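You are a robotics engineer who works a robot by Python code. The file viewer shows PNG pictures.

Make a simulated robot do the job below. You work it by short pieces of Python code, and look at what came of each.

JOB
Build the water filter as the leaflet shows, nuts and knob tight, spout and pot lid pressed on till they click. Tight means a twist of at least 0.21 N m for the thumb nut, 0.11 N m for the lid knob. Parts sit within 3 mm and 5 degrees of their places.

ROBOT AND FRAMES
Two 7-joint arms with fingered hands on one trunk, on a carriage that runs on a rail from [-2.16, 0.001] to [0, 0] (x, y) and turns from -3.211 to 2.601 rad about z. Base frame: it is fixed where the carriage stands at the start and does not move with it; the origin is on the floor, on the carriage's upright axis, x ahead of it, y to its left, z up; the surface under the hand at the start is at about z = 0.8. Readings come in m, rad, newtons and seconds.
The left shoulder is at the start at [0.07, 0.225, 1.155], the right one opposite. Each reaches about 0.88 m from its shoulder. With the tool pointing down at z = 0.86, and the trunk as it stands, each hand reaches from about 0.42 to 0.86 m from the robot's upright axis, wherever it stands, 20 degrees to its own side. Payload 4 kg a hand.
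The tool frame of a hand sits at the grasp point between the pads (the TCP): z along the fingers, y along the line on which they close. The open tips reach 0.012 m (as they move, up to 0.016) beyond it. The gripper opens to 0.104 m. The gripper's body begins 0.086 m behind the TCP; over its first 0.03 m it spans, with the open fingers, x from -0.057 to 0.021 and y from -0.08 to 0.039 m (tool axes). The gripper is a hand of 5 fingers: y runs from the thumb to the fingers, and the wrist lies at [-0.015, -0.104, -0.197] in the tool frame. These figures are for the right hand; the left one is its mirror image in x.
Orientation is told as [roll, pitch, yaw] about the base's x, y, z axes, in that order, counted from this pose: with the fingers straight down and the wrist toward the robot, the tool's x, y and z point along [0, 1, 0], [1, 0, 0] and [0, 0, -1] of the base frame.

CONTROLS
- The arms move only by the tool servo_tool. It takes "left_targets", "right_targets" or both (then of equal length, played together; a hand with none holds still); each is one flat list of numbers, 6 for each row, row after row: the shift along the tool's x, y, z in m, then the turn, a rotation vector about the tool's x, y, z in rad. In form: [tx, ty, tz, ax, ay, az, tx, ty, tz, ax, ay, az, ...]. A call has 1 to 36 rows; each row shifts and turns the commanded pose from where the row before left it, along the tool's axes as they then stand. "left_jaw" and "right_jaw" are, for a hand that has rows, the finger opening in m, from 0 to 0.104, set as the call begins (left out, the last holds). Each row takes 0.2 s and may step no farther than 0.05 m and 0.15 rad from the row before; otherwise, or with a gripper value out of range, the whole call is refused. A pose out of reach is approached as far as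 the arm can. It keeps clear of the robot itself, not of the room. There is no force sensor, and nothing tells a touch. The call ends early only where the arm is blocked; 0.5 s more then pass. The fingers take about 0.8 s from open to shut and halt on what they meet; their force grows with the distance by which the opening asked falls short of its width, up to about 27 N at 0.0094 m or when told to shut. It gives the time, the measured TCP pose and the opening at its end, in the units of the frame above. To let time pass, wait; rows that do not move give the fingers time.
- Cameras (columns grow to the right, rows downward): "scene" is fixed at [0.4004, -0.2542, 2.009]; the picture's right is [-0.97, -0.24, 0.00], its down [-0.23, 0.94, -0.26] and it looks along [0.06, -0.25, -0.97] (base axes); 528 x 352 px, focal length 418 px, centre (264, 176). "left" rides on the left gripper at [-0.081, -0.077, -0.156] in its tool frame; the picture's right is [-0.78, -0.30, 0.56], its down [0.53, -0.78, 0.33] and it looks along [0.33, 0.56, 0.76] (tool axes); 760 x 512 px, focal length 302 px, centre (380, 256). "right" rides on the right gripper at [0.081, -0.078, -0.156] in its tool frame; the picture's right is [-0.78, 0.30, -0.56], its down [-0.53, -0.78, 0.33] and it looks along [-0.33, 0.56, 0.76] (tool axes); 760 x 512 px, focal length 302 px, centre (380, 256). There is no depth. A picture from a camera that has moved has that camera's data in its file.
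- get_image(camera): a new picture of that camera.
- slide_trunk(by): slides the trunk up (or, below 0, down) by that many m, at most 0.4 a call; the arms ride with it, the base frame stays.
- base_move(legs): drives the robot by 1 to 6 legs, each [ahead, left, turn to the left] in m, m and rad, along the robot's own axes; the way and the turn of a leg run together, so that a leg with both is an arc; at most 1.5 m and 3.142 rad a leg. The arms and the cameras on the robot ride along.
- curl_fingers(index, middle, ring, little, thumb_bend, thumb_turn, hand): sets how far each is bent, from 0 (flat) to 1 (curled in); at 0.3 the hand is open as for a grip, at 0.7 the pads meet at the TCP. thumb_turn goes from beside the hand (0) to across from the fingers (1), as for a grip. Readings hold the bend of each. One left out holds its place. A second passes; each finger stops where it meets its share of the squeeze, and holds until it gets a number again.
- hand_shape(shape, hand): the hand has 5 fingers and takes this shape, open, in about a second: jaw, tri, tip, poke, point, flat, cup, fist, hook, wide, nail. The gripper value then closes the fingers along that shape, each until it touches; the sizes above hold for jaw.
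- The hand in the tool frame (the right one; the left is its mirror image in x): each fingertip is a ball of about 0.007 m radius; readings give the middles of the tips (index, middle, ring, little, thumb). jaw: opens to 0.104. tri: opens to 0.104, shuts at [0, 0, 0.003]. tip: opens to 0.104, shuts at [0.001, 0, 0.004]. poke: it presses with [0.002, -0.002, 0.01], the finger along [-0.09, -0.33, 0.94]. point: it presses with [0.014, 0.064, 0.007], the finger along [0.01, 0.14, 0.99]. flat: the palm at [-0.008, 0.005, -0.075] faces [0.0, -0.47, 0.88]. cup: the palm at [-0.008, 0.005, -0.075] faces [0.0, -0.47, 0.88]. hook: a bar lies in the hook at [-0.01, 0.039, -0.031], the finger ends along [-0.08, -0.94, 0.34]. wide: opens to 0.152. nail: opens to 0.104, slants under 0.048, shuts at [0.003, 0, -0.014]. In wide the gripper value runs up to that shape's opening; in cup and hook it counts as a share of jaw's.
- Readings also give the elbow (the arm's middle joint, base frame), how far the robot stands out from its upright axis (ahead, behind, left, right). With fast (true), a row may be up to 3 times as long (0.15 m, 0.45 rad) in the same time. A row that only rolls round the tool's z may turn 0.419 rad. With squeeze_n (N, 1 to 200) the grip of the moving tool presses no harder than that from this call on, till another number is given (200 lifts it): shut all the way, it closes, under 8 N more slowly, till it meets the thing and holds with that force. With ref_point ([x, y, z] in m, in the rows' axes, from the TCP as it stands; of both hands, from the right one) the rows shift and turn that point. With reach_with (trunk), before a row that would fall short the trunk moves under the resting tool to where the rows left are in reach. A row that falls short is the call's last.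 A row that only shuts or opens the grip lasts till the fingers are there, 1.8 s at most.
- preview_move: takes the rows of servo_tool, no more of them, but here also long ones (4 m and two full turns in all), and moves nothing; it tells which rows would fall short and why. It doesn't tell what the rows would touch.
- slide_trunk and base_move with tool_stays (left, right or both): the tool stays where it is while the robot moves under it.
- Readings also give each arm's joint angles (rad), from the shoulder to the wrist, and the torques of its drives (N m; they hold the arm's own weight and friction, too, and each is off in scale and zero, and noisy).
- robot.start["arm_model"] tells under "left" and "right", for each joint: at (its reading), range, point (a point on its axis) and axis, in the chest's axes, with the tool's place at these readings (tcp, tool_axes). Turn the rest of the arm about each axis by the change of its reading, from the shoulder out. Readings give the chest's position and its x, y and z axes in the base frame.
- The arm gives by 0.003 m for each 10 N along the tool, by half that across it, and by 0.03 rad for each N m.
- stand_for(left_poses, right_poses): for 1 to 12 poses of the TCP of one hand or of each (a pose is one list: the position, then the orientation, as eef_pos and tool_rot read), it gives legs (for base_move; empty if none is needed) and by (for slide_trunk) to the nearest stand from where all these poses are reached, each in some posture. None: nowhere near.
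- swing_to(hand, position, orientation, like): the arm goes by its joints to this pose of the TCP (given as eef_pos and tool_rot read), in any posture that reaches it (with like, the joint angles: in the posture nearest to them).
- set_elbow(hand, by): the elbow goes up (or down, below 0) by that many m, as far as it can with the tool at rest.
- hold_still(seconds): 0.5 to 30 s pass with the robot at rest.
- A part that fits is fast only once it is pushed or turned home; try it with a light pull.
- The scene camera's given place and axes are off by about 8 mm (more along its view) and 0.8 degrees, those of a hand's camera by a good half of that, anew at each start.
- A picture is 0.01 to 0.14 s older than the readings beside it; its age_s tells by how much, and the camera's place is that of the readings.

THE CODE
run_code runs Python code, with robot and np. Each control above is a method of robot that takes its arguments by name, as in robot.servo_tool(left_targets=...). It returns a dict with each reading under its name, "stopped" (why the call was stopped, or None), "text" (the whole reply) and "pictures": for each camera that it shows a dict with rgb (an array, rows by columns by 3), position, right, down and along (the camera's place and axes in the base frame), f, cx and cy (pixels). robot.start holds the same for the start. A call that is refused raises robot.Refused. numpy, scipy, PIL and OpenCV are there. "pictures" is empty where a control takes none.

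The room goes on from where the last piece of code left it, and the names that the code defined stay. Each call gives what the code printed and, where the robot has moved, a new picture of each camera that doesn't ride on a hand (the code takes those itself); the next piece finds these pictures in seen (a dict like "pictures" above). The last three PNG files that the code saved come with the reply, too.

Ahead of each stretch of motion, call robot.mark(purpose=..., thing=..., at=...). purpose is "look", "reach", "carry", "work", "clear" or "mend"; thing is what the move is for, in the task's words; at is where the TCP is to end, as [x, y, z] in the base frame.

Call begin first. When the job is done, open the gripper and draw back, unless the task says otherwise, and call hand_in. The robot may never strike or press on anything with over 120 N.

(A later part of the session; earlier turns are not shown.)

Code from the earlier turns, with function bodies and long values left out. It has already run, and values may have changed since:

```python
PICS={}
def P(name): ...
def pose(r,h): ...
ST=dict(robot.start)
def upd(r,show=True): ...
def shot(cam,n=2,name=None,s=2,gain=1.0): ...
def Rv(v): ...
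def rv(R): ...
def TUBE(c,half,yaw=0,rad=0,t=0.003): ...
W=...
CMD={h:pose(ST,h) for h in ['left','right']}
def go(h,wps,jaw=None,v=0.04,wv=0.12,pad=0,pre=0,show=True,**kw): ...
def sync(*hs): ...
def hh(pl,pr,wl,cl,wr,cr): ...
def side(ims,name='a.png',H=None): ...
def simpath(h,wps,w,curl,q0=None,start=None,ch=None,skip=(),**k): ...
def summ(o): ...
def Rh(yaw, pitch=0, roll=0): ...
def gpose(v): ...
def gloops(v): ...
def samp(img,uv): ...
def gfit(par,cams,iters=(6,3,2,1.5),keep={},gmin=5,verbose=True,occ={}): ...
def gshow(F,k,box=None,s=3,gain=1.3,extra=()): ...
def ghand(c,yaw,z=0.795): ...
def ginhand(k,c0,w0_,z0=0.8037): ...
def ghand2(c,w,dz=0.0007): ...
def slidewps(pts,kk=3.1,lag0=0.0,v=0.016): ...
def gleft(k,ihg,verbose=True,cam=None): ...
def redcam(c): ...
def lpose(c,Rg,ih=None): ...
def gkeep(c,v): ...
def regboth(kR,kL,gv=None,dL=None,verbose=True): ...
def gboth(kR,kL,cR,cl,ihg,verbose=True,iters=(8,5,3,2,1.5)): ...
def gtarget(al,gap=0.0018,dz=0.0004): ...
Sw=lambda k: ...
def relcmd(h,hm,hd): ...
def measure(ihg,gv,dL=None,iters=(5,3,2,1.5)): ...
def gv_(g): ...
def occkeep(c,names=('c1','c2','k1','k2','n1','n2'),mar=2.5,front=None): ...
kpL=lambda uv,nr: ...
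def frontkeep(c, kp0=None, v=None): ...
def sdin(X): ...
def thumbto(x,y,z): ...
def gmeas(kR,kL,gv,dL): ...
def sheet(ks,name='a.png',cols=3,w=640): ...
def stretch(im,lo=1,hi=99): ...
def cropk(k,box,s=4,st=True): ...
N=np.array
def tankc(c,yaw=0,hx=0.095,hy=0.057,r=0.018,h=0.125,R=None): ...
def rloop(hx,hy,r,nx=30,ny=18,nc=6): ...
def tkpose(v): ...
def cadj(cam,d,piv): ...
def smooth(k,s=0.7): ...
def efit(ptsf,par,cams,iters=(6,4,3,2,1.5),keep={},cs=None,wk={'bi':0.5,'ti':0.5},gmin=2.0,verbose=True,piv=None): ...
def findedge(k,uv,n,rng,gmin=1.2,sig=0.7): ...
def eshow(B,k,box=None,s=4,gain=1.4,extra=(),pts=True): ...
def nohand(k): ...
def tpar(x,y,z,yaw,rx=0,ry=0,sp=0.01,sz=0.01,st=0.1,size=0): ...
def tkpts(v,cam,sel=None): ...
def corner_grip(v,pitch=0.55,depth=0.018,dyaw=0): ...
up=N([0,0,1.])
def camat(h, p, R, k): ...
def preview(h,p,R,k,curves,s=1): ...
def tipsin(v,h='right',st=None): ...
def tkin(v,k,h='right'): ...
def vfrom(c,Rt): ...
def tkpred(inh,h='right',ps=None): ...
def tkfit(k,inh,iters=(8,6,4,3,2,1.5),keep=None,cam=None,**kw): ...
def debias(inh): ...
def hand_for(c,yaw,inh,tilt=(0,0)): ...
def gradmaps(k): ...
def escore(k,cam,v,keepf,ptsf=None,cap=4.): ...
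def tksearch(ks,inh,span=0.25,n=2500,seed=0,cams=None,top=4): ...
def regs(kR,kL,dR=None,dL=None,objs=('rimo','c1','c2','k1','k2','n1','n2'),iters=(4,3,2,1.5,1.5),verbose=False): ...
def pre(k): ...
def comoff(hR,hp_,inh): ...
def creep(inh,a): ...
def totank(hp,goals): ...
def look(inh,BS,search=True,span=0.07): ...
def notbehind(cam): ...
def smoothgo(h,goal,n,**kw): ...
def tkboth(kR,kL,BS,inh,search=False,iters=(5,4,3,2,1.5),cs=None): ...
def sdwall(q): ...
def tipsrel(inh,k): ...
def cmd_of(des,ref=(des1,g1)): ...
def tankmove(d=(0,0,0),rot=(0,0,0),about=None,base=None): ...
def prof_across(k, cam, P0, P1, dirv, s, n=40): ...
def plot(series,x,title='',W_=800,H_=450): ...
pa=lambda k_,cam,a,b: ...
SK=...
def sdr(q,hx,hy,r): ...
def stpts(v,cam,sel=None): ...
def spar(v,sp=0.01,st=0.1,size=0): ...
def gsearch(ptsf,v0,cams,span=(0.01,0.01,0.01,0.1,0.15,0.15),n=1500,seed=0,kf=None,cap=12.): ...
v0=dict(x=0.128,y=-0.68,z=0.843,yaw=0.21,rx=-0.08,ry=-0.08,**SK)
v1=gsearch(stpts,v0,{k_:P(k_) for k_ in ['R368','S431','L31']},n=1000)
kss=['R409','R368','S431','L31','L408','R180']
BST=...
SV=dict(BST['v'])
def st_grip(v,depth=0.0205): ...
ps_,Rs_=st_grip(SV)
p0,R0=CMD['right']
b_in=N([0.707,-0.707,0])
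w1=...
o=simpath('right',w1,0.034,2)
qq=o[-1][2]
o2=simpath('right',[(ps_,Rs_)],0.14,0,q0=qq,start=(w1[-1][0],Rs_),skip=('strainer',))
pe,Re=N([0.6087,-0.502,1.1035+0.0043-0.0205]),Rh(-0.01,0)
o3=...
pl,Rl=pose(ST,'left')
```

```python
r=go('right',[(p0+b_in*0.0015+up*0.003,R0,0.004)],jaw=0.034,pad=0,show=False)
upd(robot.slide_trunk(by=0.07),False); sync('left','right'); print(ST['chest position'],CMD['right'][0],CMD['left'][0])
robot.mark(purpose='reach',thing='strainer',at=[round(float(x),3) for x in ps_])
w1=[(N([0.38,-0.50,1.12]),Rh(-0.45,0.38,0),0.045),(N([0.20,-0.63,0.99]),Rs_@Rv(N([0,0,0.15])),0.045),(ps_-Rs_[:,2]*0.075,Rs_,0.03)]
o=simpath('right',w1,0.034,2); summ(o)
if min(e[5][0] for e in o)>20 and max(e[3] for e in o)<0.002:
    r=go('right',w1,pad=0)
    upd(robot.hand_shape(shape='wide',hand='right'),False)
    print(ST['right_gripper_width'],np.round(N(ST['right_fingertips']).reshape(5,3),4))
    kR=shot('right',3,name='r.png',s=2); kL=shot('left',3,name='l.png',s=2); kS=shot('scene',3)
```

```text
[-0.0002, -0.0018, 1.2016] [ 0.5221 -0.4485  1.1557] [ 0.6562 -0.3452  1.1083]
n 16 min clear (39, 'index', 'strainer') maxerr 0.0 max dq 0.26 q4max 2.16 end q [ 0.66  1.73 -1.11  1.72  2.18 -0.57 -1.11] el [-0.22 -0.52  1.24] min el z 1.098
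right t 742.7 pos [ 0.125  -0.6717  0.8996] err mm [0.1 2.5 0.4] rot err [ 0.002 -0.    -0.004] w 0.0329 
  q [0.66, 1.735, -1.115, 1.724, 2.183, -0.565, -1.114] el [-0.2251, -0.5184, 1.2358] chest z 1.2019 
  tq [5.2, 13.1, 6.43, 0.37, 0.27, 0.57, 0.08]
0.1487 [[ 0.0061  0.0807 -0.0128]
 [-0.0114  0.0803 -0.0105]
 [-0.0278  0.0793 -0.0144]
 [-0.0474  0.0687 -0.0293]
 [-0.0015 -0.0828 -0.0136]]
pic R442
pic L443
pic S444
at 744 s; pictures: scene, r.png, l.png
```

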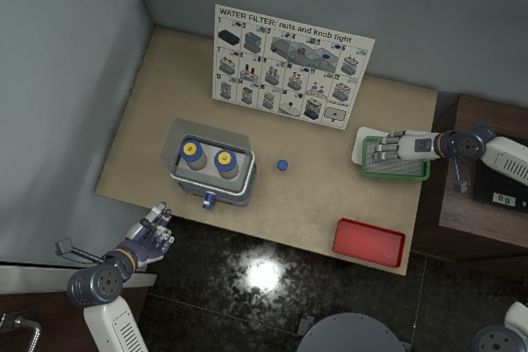

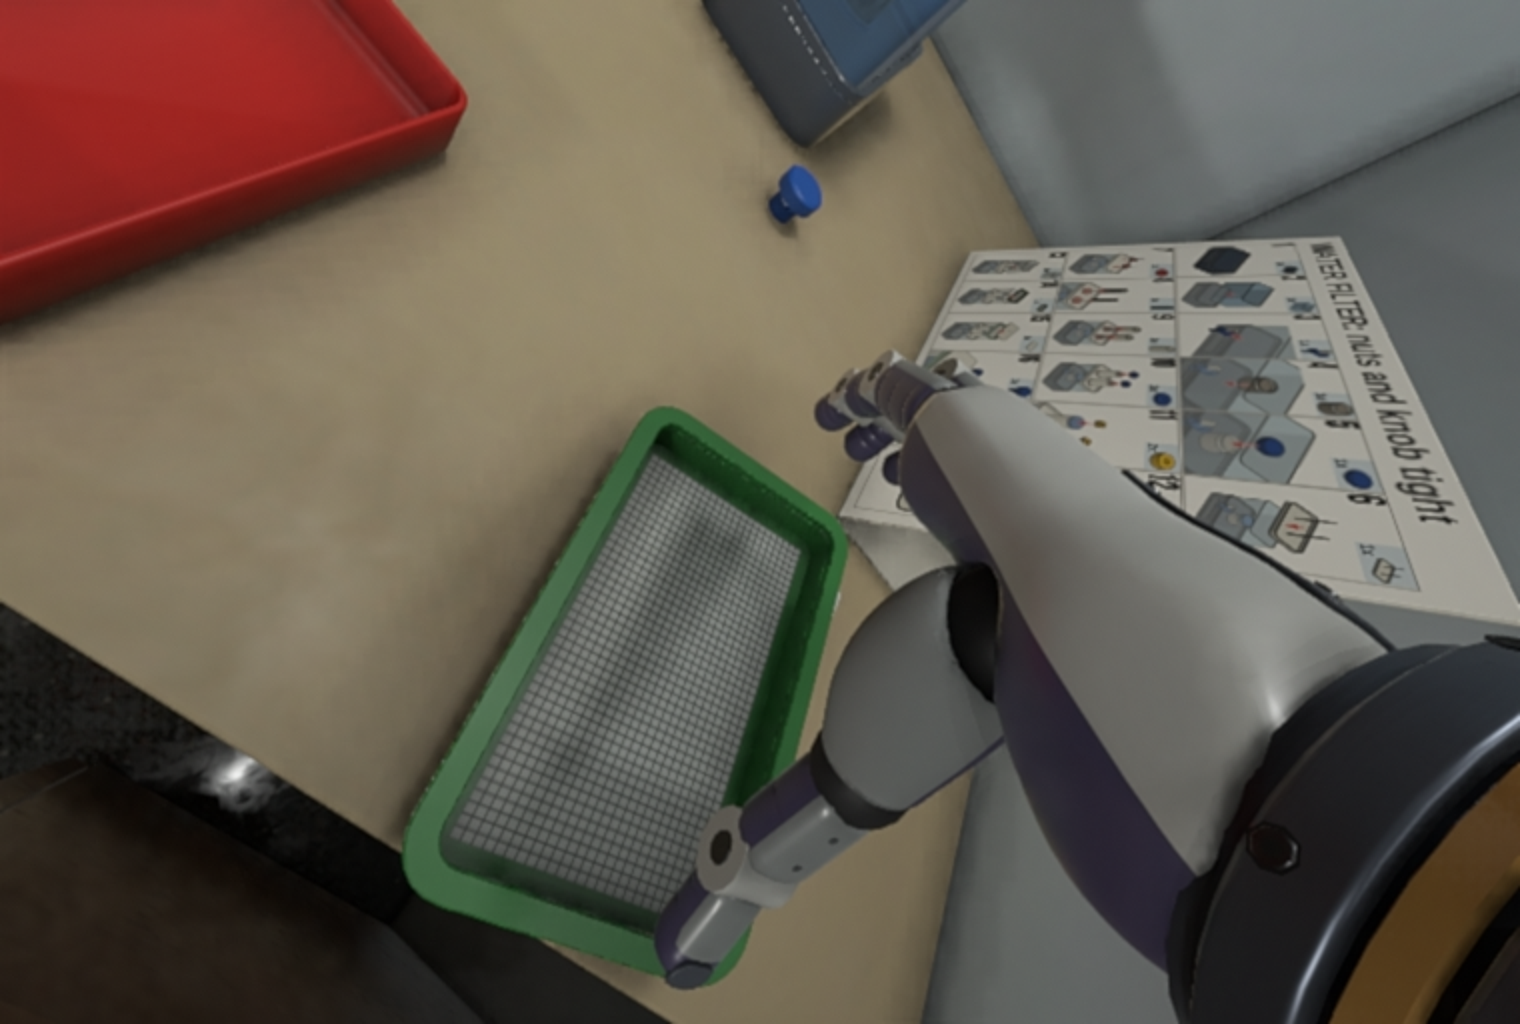

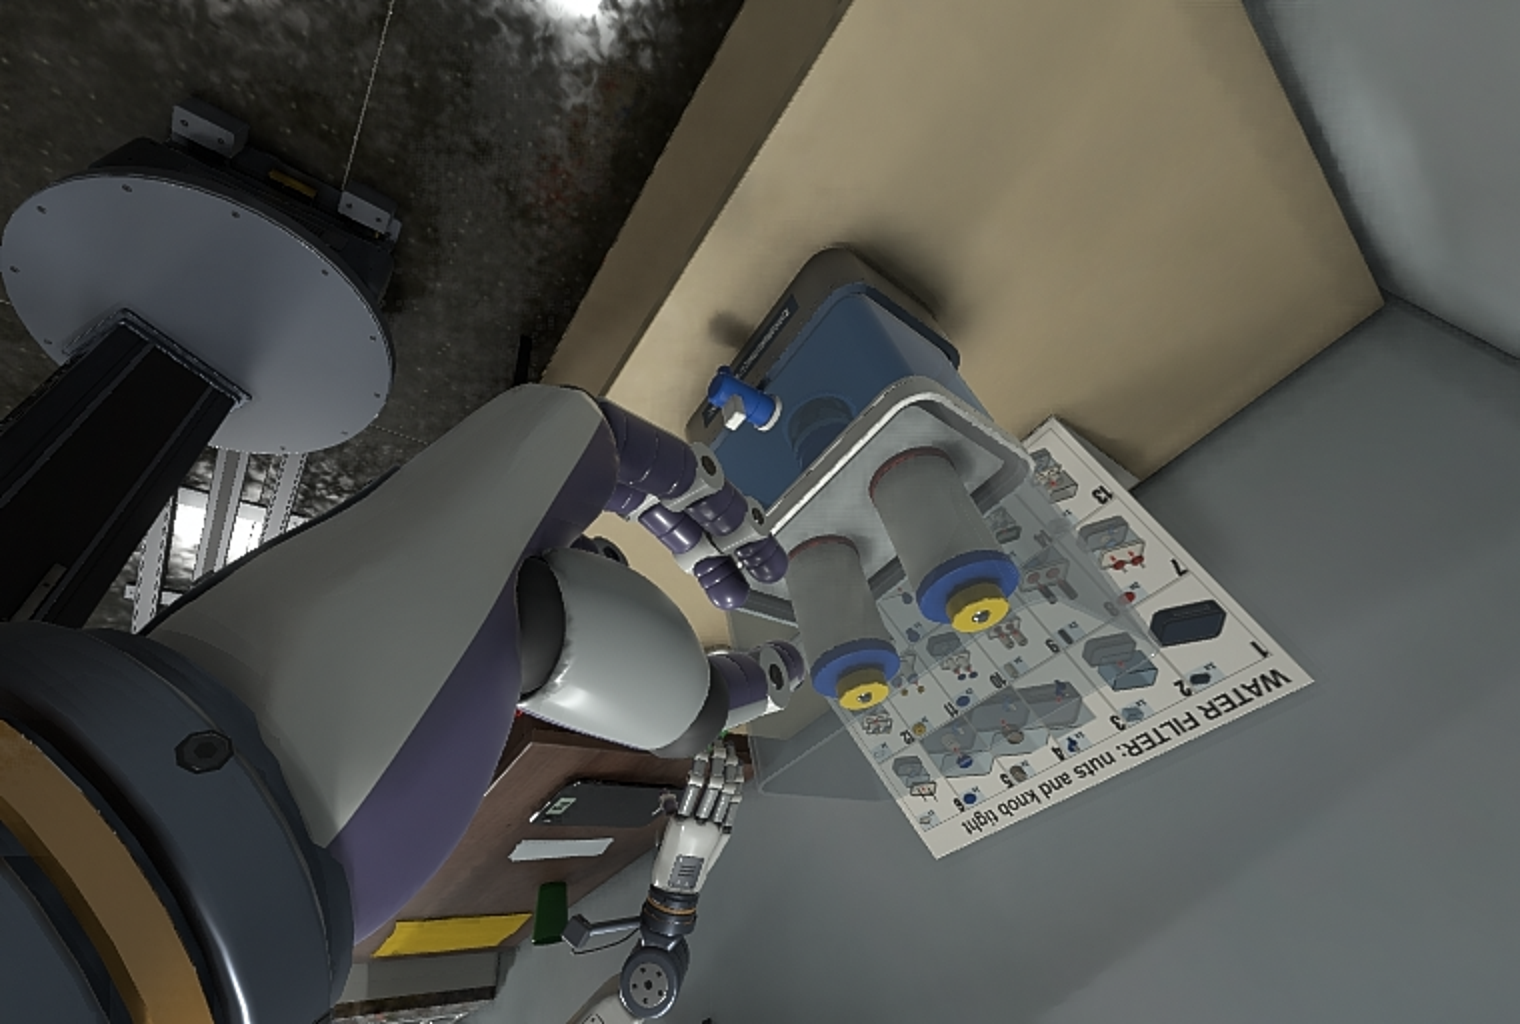

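```python
print(ST['right_bend'], ST['right_shape'])
B=efit(stpts,spar(SV,sp=0.004,st=0.02),{kR:P(kR)},keep={kR:nohand(kR)},iters=(6,4,3,2,1.5),gmin=4,wk={})
SV2=dict(B['v'])
p,R=pose(PICS[kR]['st'],'right'); c_=P(kR)
def onx(u,v_,x):
    d=N(c_['along'])+N(c_['right'])*(u-c_['cx'])/c_['f']+N(c_['down'])*(v_-c_['cy'])/c_['f']; o_=R.T@(N(c_['position'])-p); d=R.T@d; return o_+d*(x-o_[0])/d[0]
for nm,u,v_,x in [('idx PIP',878,372,0.0145),('idx DIP',840,392,0.0135),('idx tip',830,414,0.006),('th IP',721,849,0.009),('th tip',683,945,-0.001)]:
    print(nm,np.round(onx(u/2,v_/2,x),4))
side([cropk(kR,(390,160,480,250),8,st=False),cropk(kR,(310,380,420,505),6,st=False)],'a.png',H=720)
eshow(B,kR,s=3.5).save('b.png')
```

```text
[0.16, 0.18, 0.16, 0.13, 0.0, 1.0] wide
x=0.1254(0.1) y=-0.6829(0.1) z=0.8456(0.3) yaw=0.1862(1.3) rx=-0.1724(2.6) ry=-0.0064(3.4)
{'R442': (229, 0.16)}
idx PIP [ 0.0145  0.0697 -0.0476]
idx DIP [ 0.0135  0.077  -0.0259]
idx tip [ 0.006   0.0833 -0.0096]
th IP [ 0.009  -0.0655 -0.0317]
th tip [-0.001  -0.0838 -0.0109]
at 744 s; pictures: a.png, b.png
```

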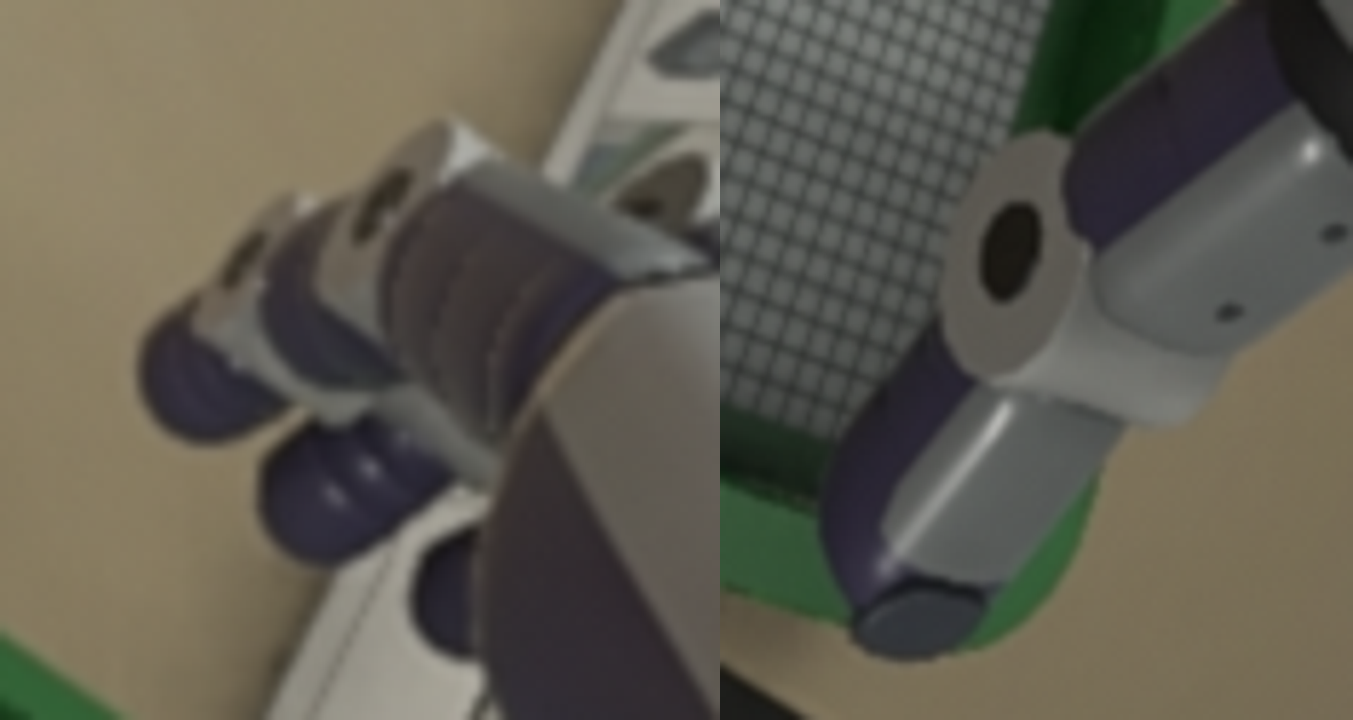

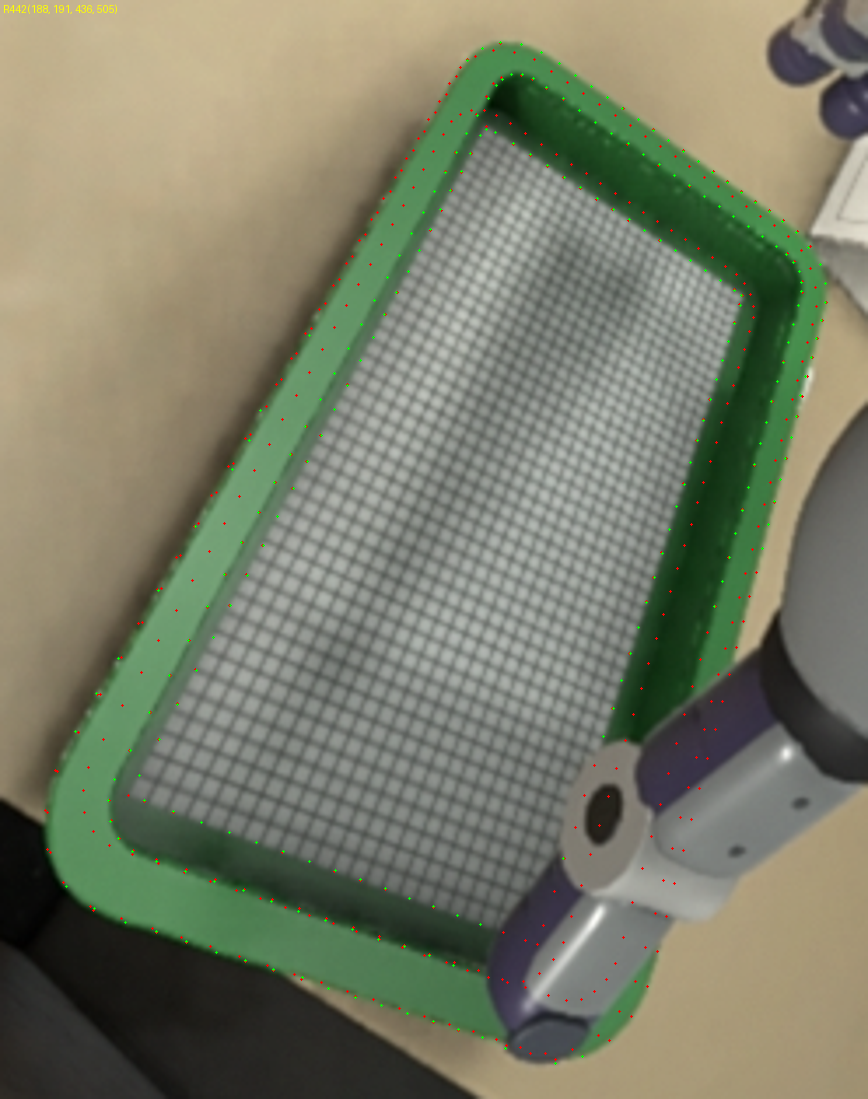

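```python
vq=dict(SV2); vq['rx']=-0.168; vq['ry']=-0.002
c_,Rq=tkpose(vq); Rs_=Rq@Rh(0,0)
pz=lambda d:c_+Rq@N([0.001,0.004,-d])
sync('right'); print(pz(0.017)-CMD['right'][0])
tqS=N(ST['right_joint torques'])
r=go('right',[(pz(-0.01),Rs_,0.018),(pz(0.0165),Rs_,0.01)],jaw=0.135,pad=0)
print(np.round(N(ST['right_fingertips']).reshape(5,3),4))
kR=shot('right',2)
def stfit(k,v,**kw):
    return efit(stpts,spar(v,sp=0.006,st=0.05),{k:P(k)},keep={k:nohand(k)},gmin=4,wk={},**{'iters':(6,4,3,2,1.5),**kw})
def tipsS(v,st=None):
    st=st or ST; p,R=pose(st,'right'); c,Rt=tkpose(v); ft=N(st['right_fingertips']).reshape(5,3); return np.round((((ft@R.T+p)-c)@Rt)*1e3,1).tolist()
B=stfit(kR,SV2); print(tipsS(B['v']))
eshow(B,kR,s=3).save('a.png')
```

```text
[ 0.0032 -0.0098 -0.0712]
right t 745.2 pos [ 0.1273 -0.682   0.8287] err mm [ 1.1 -0.4  0. ] rot err [-0.001 -0.     0.003] w 0.1347 
  q [0.621, 1.604, -1.199, 1.592, 2.265, -0.478, -1.285] el [-0.2054, -0.5342, 1.1996] chest z 1.2019 
  tq [6.1, 13.25, 5.71, 0.46, 0.36, 0.64, 0.04]
[[ 0.0059  0.0739 -0.0064]
 [-0.0108  0.0743 -0.0059]
 [-0.0277  0.0752 -0.01  ]
 [-0.044   0.0702 -0.0299]
 [-0.0008 -0.075  -0.008 ]]
pic R445
x=0.1262(0.1) y=-0.6830(0.1) z=0.8453(0.1) yaw=0.1835(1.2) rx=-0.1719(2.4) ry=-0.0043(2.1)
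{'R445': (147, 0.14)}
[[75.1, 9.9, -10.0], [75.6, -6.8, -10.5], [76.6, -23.7, -6.5], [71.7, -40.1, 13.4], [-73.7, 2.4, -8.2]]
at 745 s; pictures: scene, a.png
```

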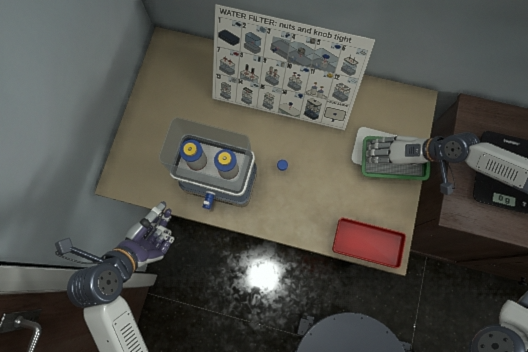

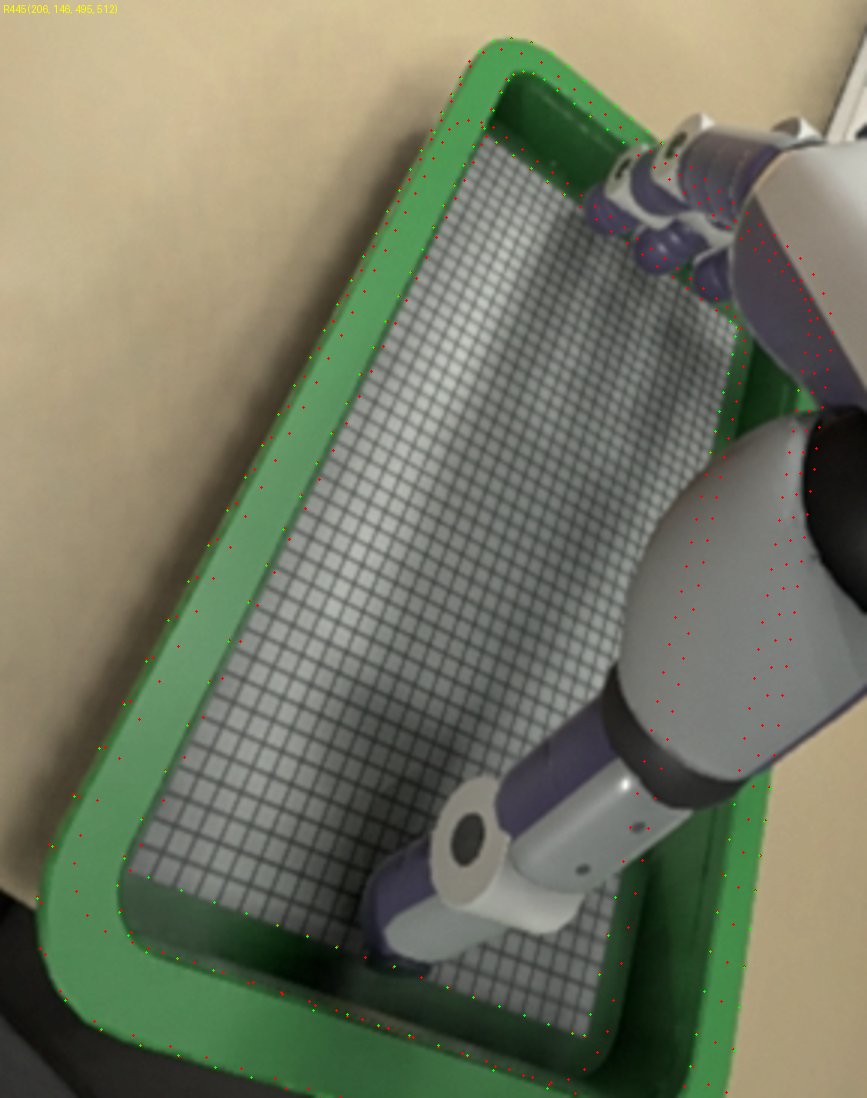

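```python
r=go('right',[(pz(0.020),Rs_,0.004)],jaw=0.142,pad=0,show=False)
r=go('right',[(pz(0.0215),Rs_,0.004)],jaw=0.152,pad=3)
print(np.round(N(ST['right_fingertips']).reshape(5,3),4),ST['right_bend'])
kR=shot('right',2)
B=stfit(kR,B['v']); print(tipsS(B['v']))
eshow(B,kR,s=3).save('a.png')
```

```text
right t 747.2 pos [ 0.1281 -0.682   0.8247] err mm [1.7 0.4 1. ] rot err [ 0.001 -0.002  0.001] w 0.1514 
  q [0.618, 1.595, -1.204, 1.583, 2.278, -0.471, -1.302] el [-0.2007, -0.534, 1.1996] chest z 1.2019 
  tq [6.59, 13.84, 5.86, 0.51, 0.27, 0.62, 0.09]
[[ 0.0063  0.0809 -0.0128]
 [-0.0107  0.0812 -0.012 ]
 [-0.0266  0.0822 -0.0158]
 [-0.0447  0.0769 -0.0374]
 [-0.001  -0.0791 -0.012 ]] [0.15, 0.17, 0.14, 0.0, 0.05, 1.0]
pic R446
x=0.1276(0.1) y=-0.6817(0.1) z=0.8445(0.1) yaw=0.2064(1.4) rx=-0.1811(2.6) ry=0.0403(2.0)
{'R446': (135, 0.26)}
[[81.7, 7.4, -3.4], [81.6, -9.6, -4.4], [82.1, -25.6, -0.8], [75.5, -43.8, 20.3], [-78.3, 3.9, -10.7]]
at 747 s; pictures: scene, a.png
```

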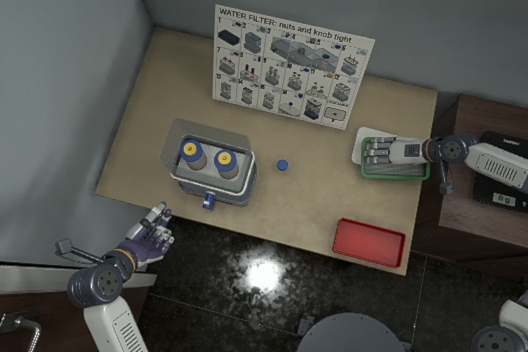

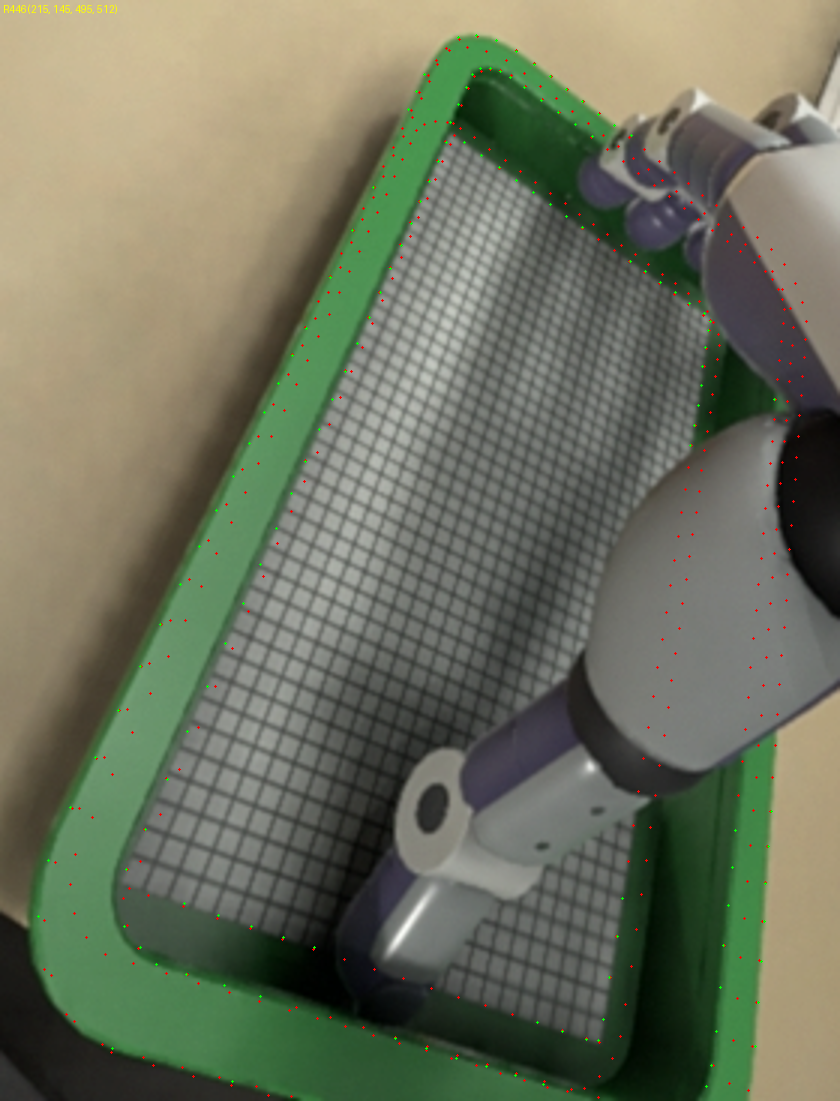

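```python
def stin(v,k):
    return tkin(v,k)
def svfrom(c,Rt): v=vfrom(c,Rt); v.update(SK); return v
def stpred(inh,ps=None):
    p,R=ps or pose(ST,'right'); return svfrom(p+R@inh[0],R@inh[1])
IS0=stin(B['v'],kR)
robot.mark(purpose='carry',thing='strainer',at=[0.609,-0.502,1.09])
p0,R0=CMD['right']
r=go('right',[(p0+up*0.006,R0,0.004),(p0+up*0.02,Rv(N([0.05,0,0]))@R0,0.007)],pad=2)
print(np.round(N(ST['right_fingertips']).reshape(5,3),4),ST['right_bend'])
kR=shot('right',2)
v1=gsearch(stpts,stpred(IS0),{kR:P(kR)},span=(0.004,0.004,0.012,0.03,0.08,0.06),n=500)
B=stfit(kR,v1,iters=(3,2,1.5)); print(tipsS(B['v'])); IS1=stin(B['v'],kR); print(np.round(rv(IS1[1]@IS0[1].T),3),np.round(IS1[0]-IS0[0],4))
eshow(B,kR,s=3).save('a.png')
```

```text
right t 748.9 pos [ 0.1275 -0.6821  0.8432] err mm [ 1.1  0.3 -0.5] rot err [-0.    -0.006  0.003] w 0.1502 
  q [0.637, 1.613, -1.178, 1.571, 2.313, -0.559, -1.293] el [-0.2028, -0.5345, 1.205] chest z 1.2019 
  tq [6.48, 13.31, 6.26, 0.31, 0.43, 0.54, 0.05]
[[ 0.0063  0.0809 -0.0128]
 [-0.0107  0.0812 -0.012 ]
 [-0.0266  0.0822 -0.0158]
 [-0.0447  0.0769 -0.0374]
 [ 0.0008 -0.0788 -0.0113]] [0.15, 0.17, 0.14, 0.0, 0.07, 1.0]
pic R447
[1572, 1546, 1539, 1329] [-0.0008  0.0009 -0.0004 -0.0092 -0.0228 -0.0095]
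x=0.1263(0.1) y=-0.6822(0.2) z=0.8618(0.4) yaw=0.2030(1.7) rx=-0.1628(2.6) ry=0.0132(4.7)
{'R447': (151, 0.21)}
[[82.1, 7.2, -3.0], [82.1, -9.8, -4.6], [82.7, -25.8, -1.4], [76.5, -44.7, 19.2], [-77.6, 4.6, -9.2]]
[-0.013 -0.028  0.005] [ 0.0008 -0.0005  0.0011]
at 749 s; pictures: scene, a.png
```

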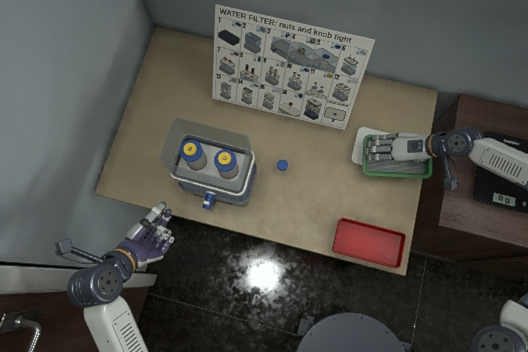

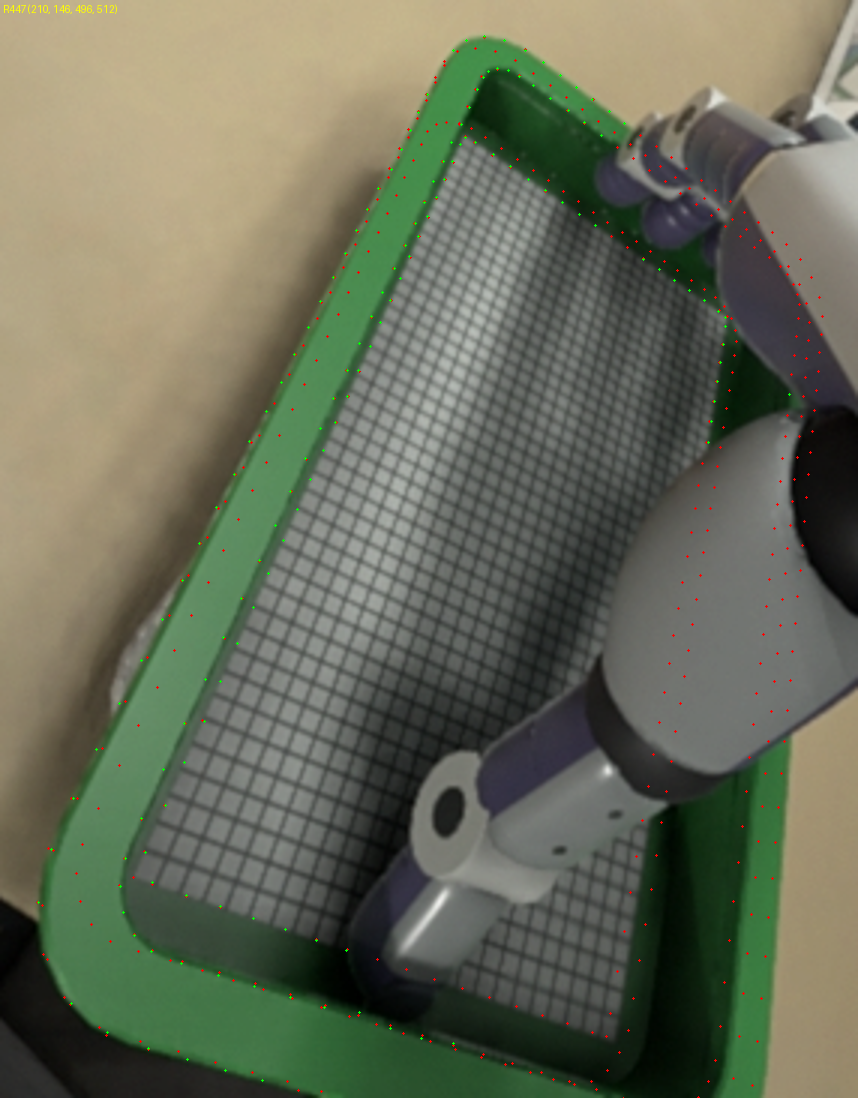

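```python
p1,R1_=hand_for([0.130,-0.680,0.885],0.18,IS1)
r=smoothgo('right',(p1,R1_),6,pad=1)
print(np.round(N(ST['right_fingertips']).reshape(5,3),4),ST['right_bend'])
kR=shot('right',3)
v1=gsearch(stpts,stpred(IS1),{kR:P(kR)},span=(0.004,0.004,0.006,0.03,0.08,0.04),n=400)
B=stfit(kR,v1,iters=(3,2,1.5)); print(tipsS(B['v'])); IS2=stin(B['v'],kR); print(np.round(rv(IS2[1]@IS0[1].T),3),np.round(IS2[0]-IS0[0],4))
side([cropk(q,(380,150,480,250),6,st=False) for q in ('R446','R447',kR)],'a.png',H=600)
side([cropk(q,(300,410,400,510),6) for q in ('R446','R447',kR)],'b.png',H=600)
```

```text
right t 750.9 pos [ 0.1324 -0.6766  0.8663] err mm [ 1.5  0.3 -0.4] rot err [-0.002 -0.002  0.004] w 0.1496 
  q [0.675, 1.588, -1.124, 1.491, 2.349, -0.766, -1.206] el [-0.1994, -0.5369, 1.1993] chest z 1.2019 
  tq [7.62, 13.79, 6.46, 0.34, 0.61, 0.43, 0.04]
[[ 0.0067  0.0836 -0.014 ]
 [-0.0112  0.0816 -0.0129]
 [-0.028   0.0843 -0.018 ]
 [-0.0447  0.0769 -0.0374]
 [-0.0003 -0.0769 -0.0104]] [0.14, 0.16, 0.12, 0.0, 0.07, 1.0]
pic R448
[1642, 1619, 1522, 1509] [ 0.0011 -0.0005  0.0011 -0.0021  0.0064 -0.0183]
x=0.1327(0.1) y=-0.6802(0.1) z=0.8849(0.4) yaw=0.1813(1.4) rx=0.0046(2.9) ry=-0.0205(5.2)
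{'R448': (147, 0.18)}
[[83.5, 8.4, -3.7], [81.3, -9.4, -5.4], [83.7, -26.4, -0.9], [75.8, -43.7, 17.8], [-77.0, 4.0, -8.9]]
[-0.032 -0.021  0.007] [0.0001 0.0006 0.0009]
at 751 s; pictures: scene, a.png, b.png
```

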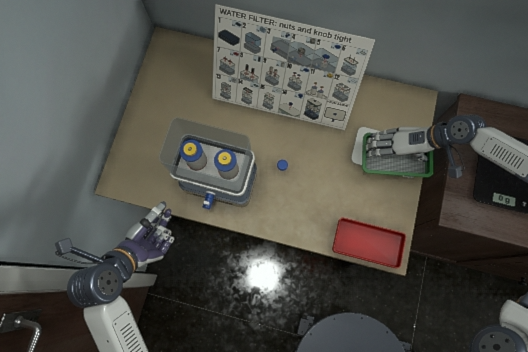

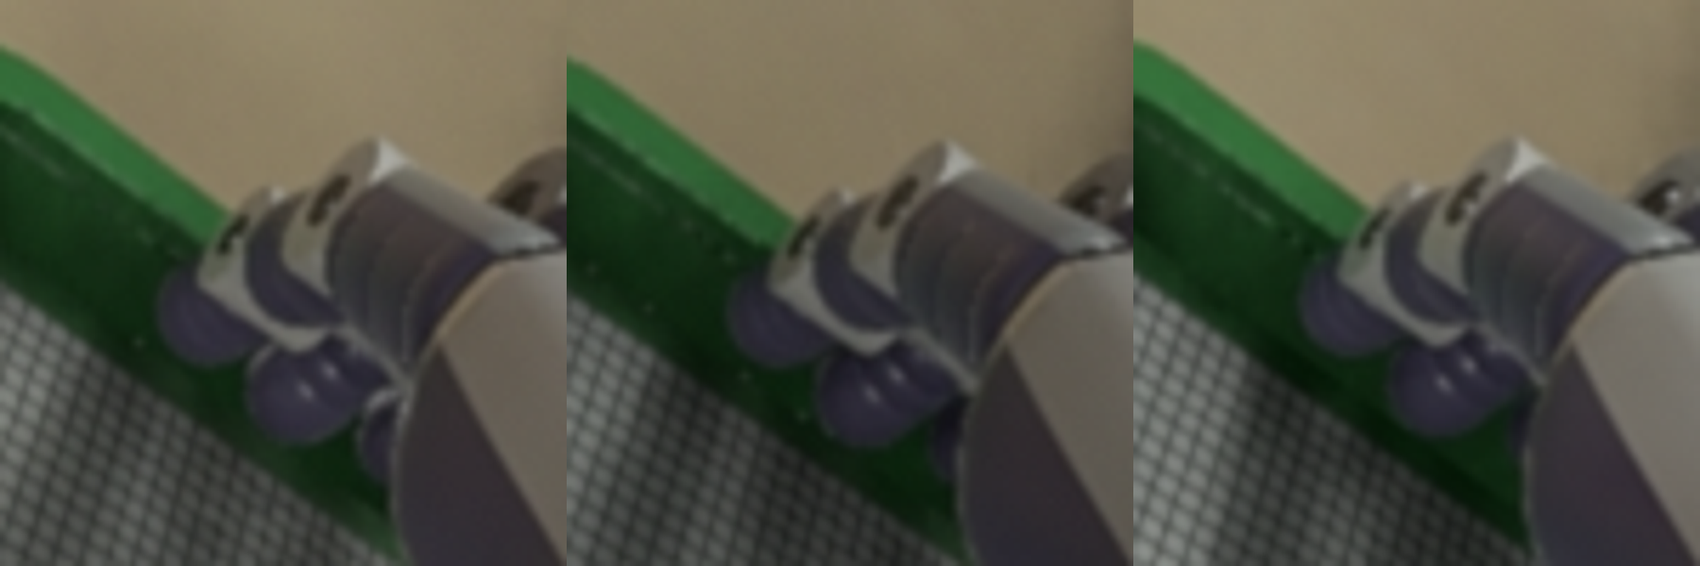

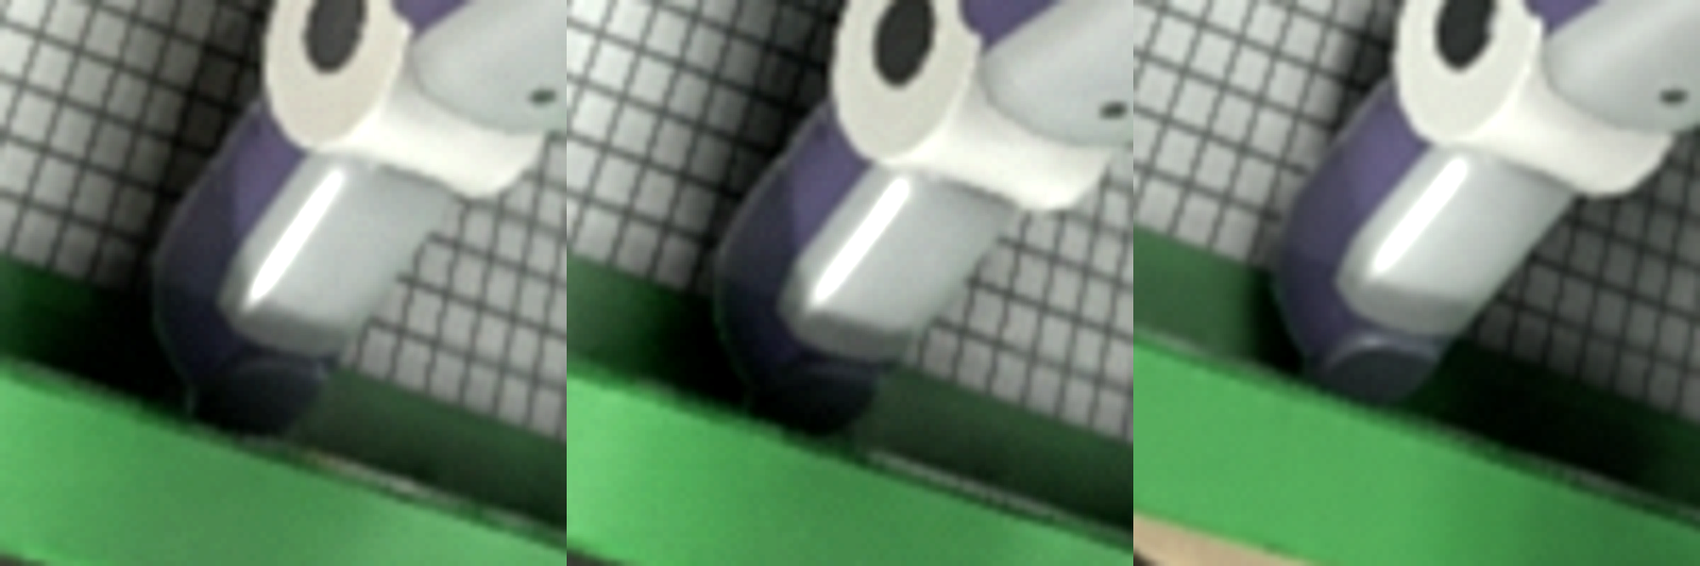

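```python
ISd=(IS2[0],Rv(N([0.008,0,0]))@IS2[1])   # the pitch reading is the least sure one: use the mean of the last two
cs_=[([0.14,-0.674,0.905],0.175,0.02),([0.19,-0.645,0.99],0.14,0.033),([0.29,-0.595,1.10],0.08,0.038),([0.40,-0.55,1.152],0.03,0.038),([0.56,-0.51,1.152],0.0,0.036),([0.597,-0.503,1.149],0.0,0.024),([0.6085,-0.502,1.144],0.0,0.013)]
wps=[hand_for(c,y,ISd)+(v_,) for c,y,v_ in cs_]
o=simpath('right',wps,0.15,0,skip=('strainer',)); summ(o); print(np.round(o[-1][2],2),len(o))
if max(e[3] for e in o)<0.001:
    r=go('right',wps,pad=1)
    print(np.round(N(ST['right_fingertips']).reshape(5,3),4),ST['right_bend'])
    kR=shot('right',3,name='r.png',s=2); kL=shot('left',3,name='l.png',s=2); kS=shot('scene',3)
```

```text
n 23 min clear (29, 'thumb', 'utank') maxerr 0.0 max dq 0.14 q4max 1.74 end q [ 1.57  0.28 -0.99  0.73  1.22 -1.29 -0.11] el [ 0.2  -0.46  1.21] min el z 1.159
[ 1.57  0.28 -0.99  0.73  1.22 -1.29 -0.11] 23
right t 756.0 pos [ 0.6081 -0.4973  1.1256] err mm [-0.5  1.2  0.2] rot err [-0.004  0.002  0.005] w 0.1515 
  q [1.562, 0.284, -0.993, 0.744, 1.225, -1.288, -0.108] el [0.2042, -0.4587, 1.2153] chest z 1.2045 
  tq [21.81, 0.95, 3.94, 4.07, 0.11, 1.19, 0.07]
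[[ 0.0064  0.0831 -0.0146]
 [-0.0112  0.0816 -0.0129]
 [-0.0272  0.0836 -0.0172]
 [-0.0447  0.0769 -0.0374]
 [ 0.0013 -0.0779 -0.0103]] [0.14, 0.16, 0.12, 0.0, 0.07, 1.0]
pic R449
pic L450
pic S451
at 756 s; pictures: scene, r.png, l.png
```

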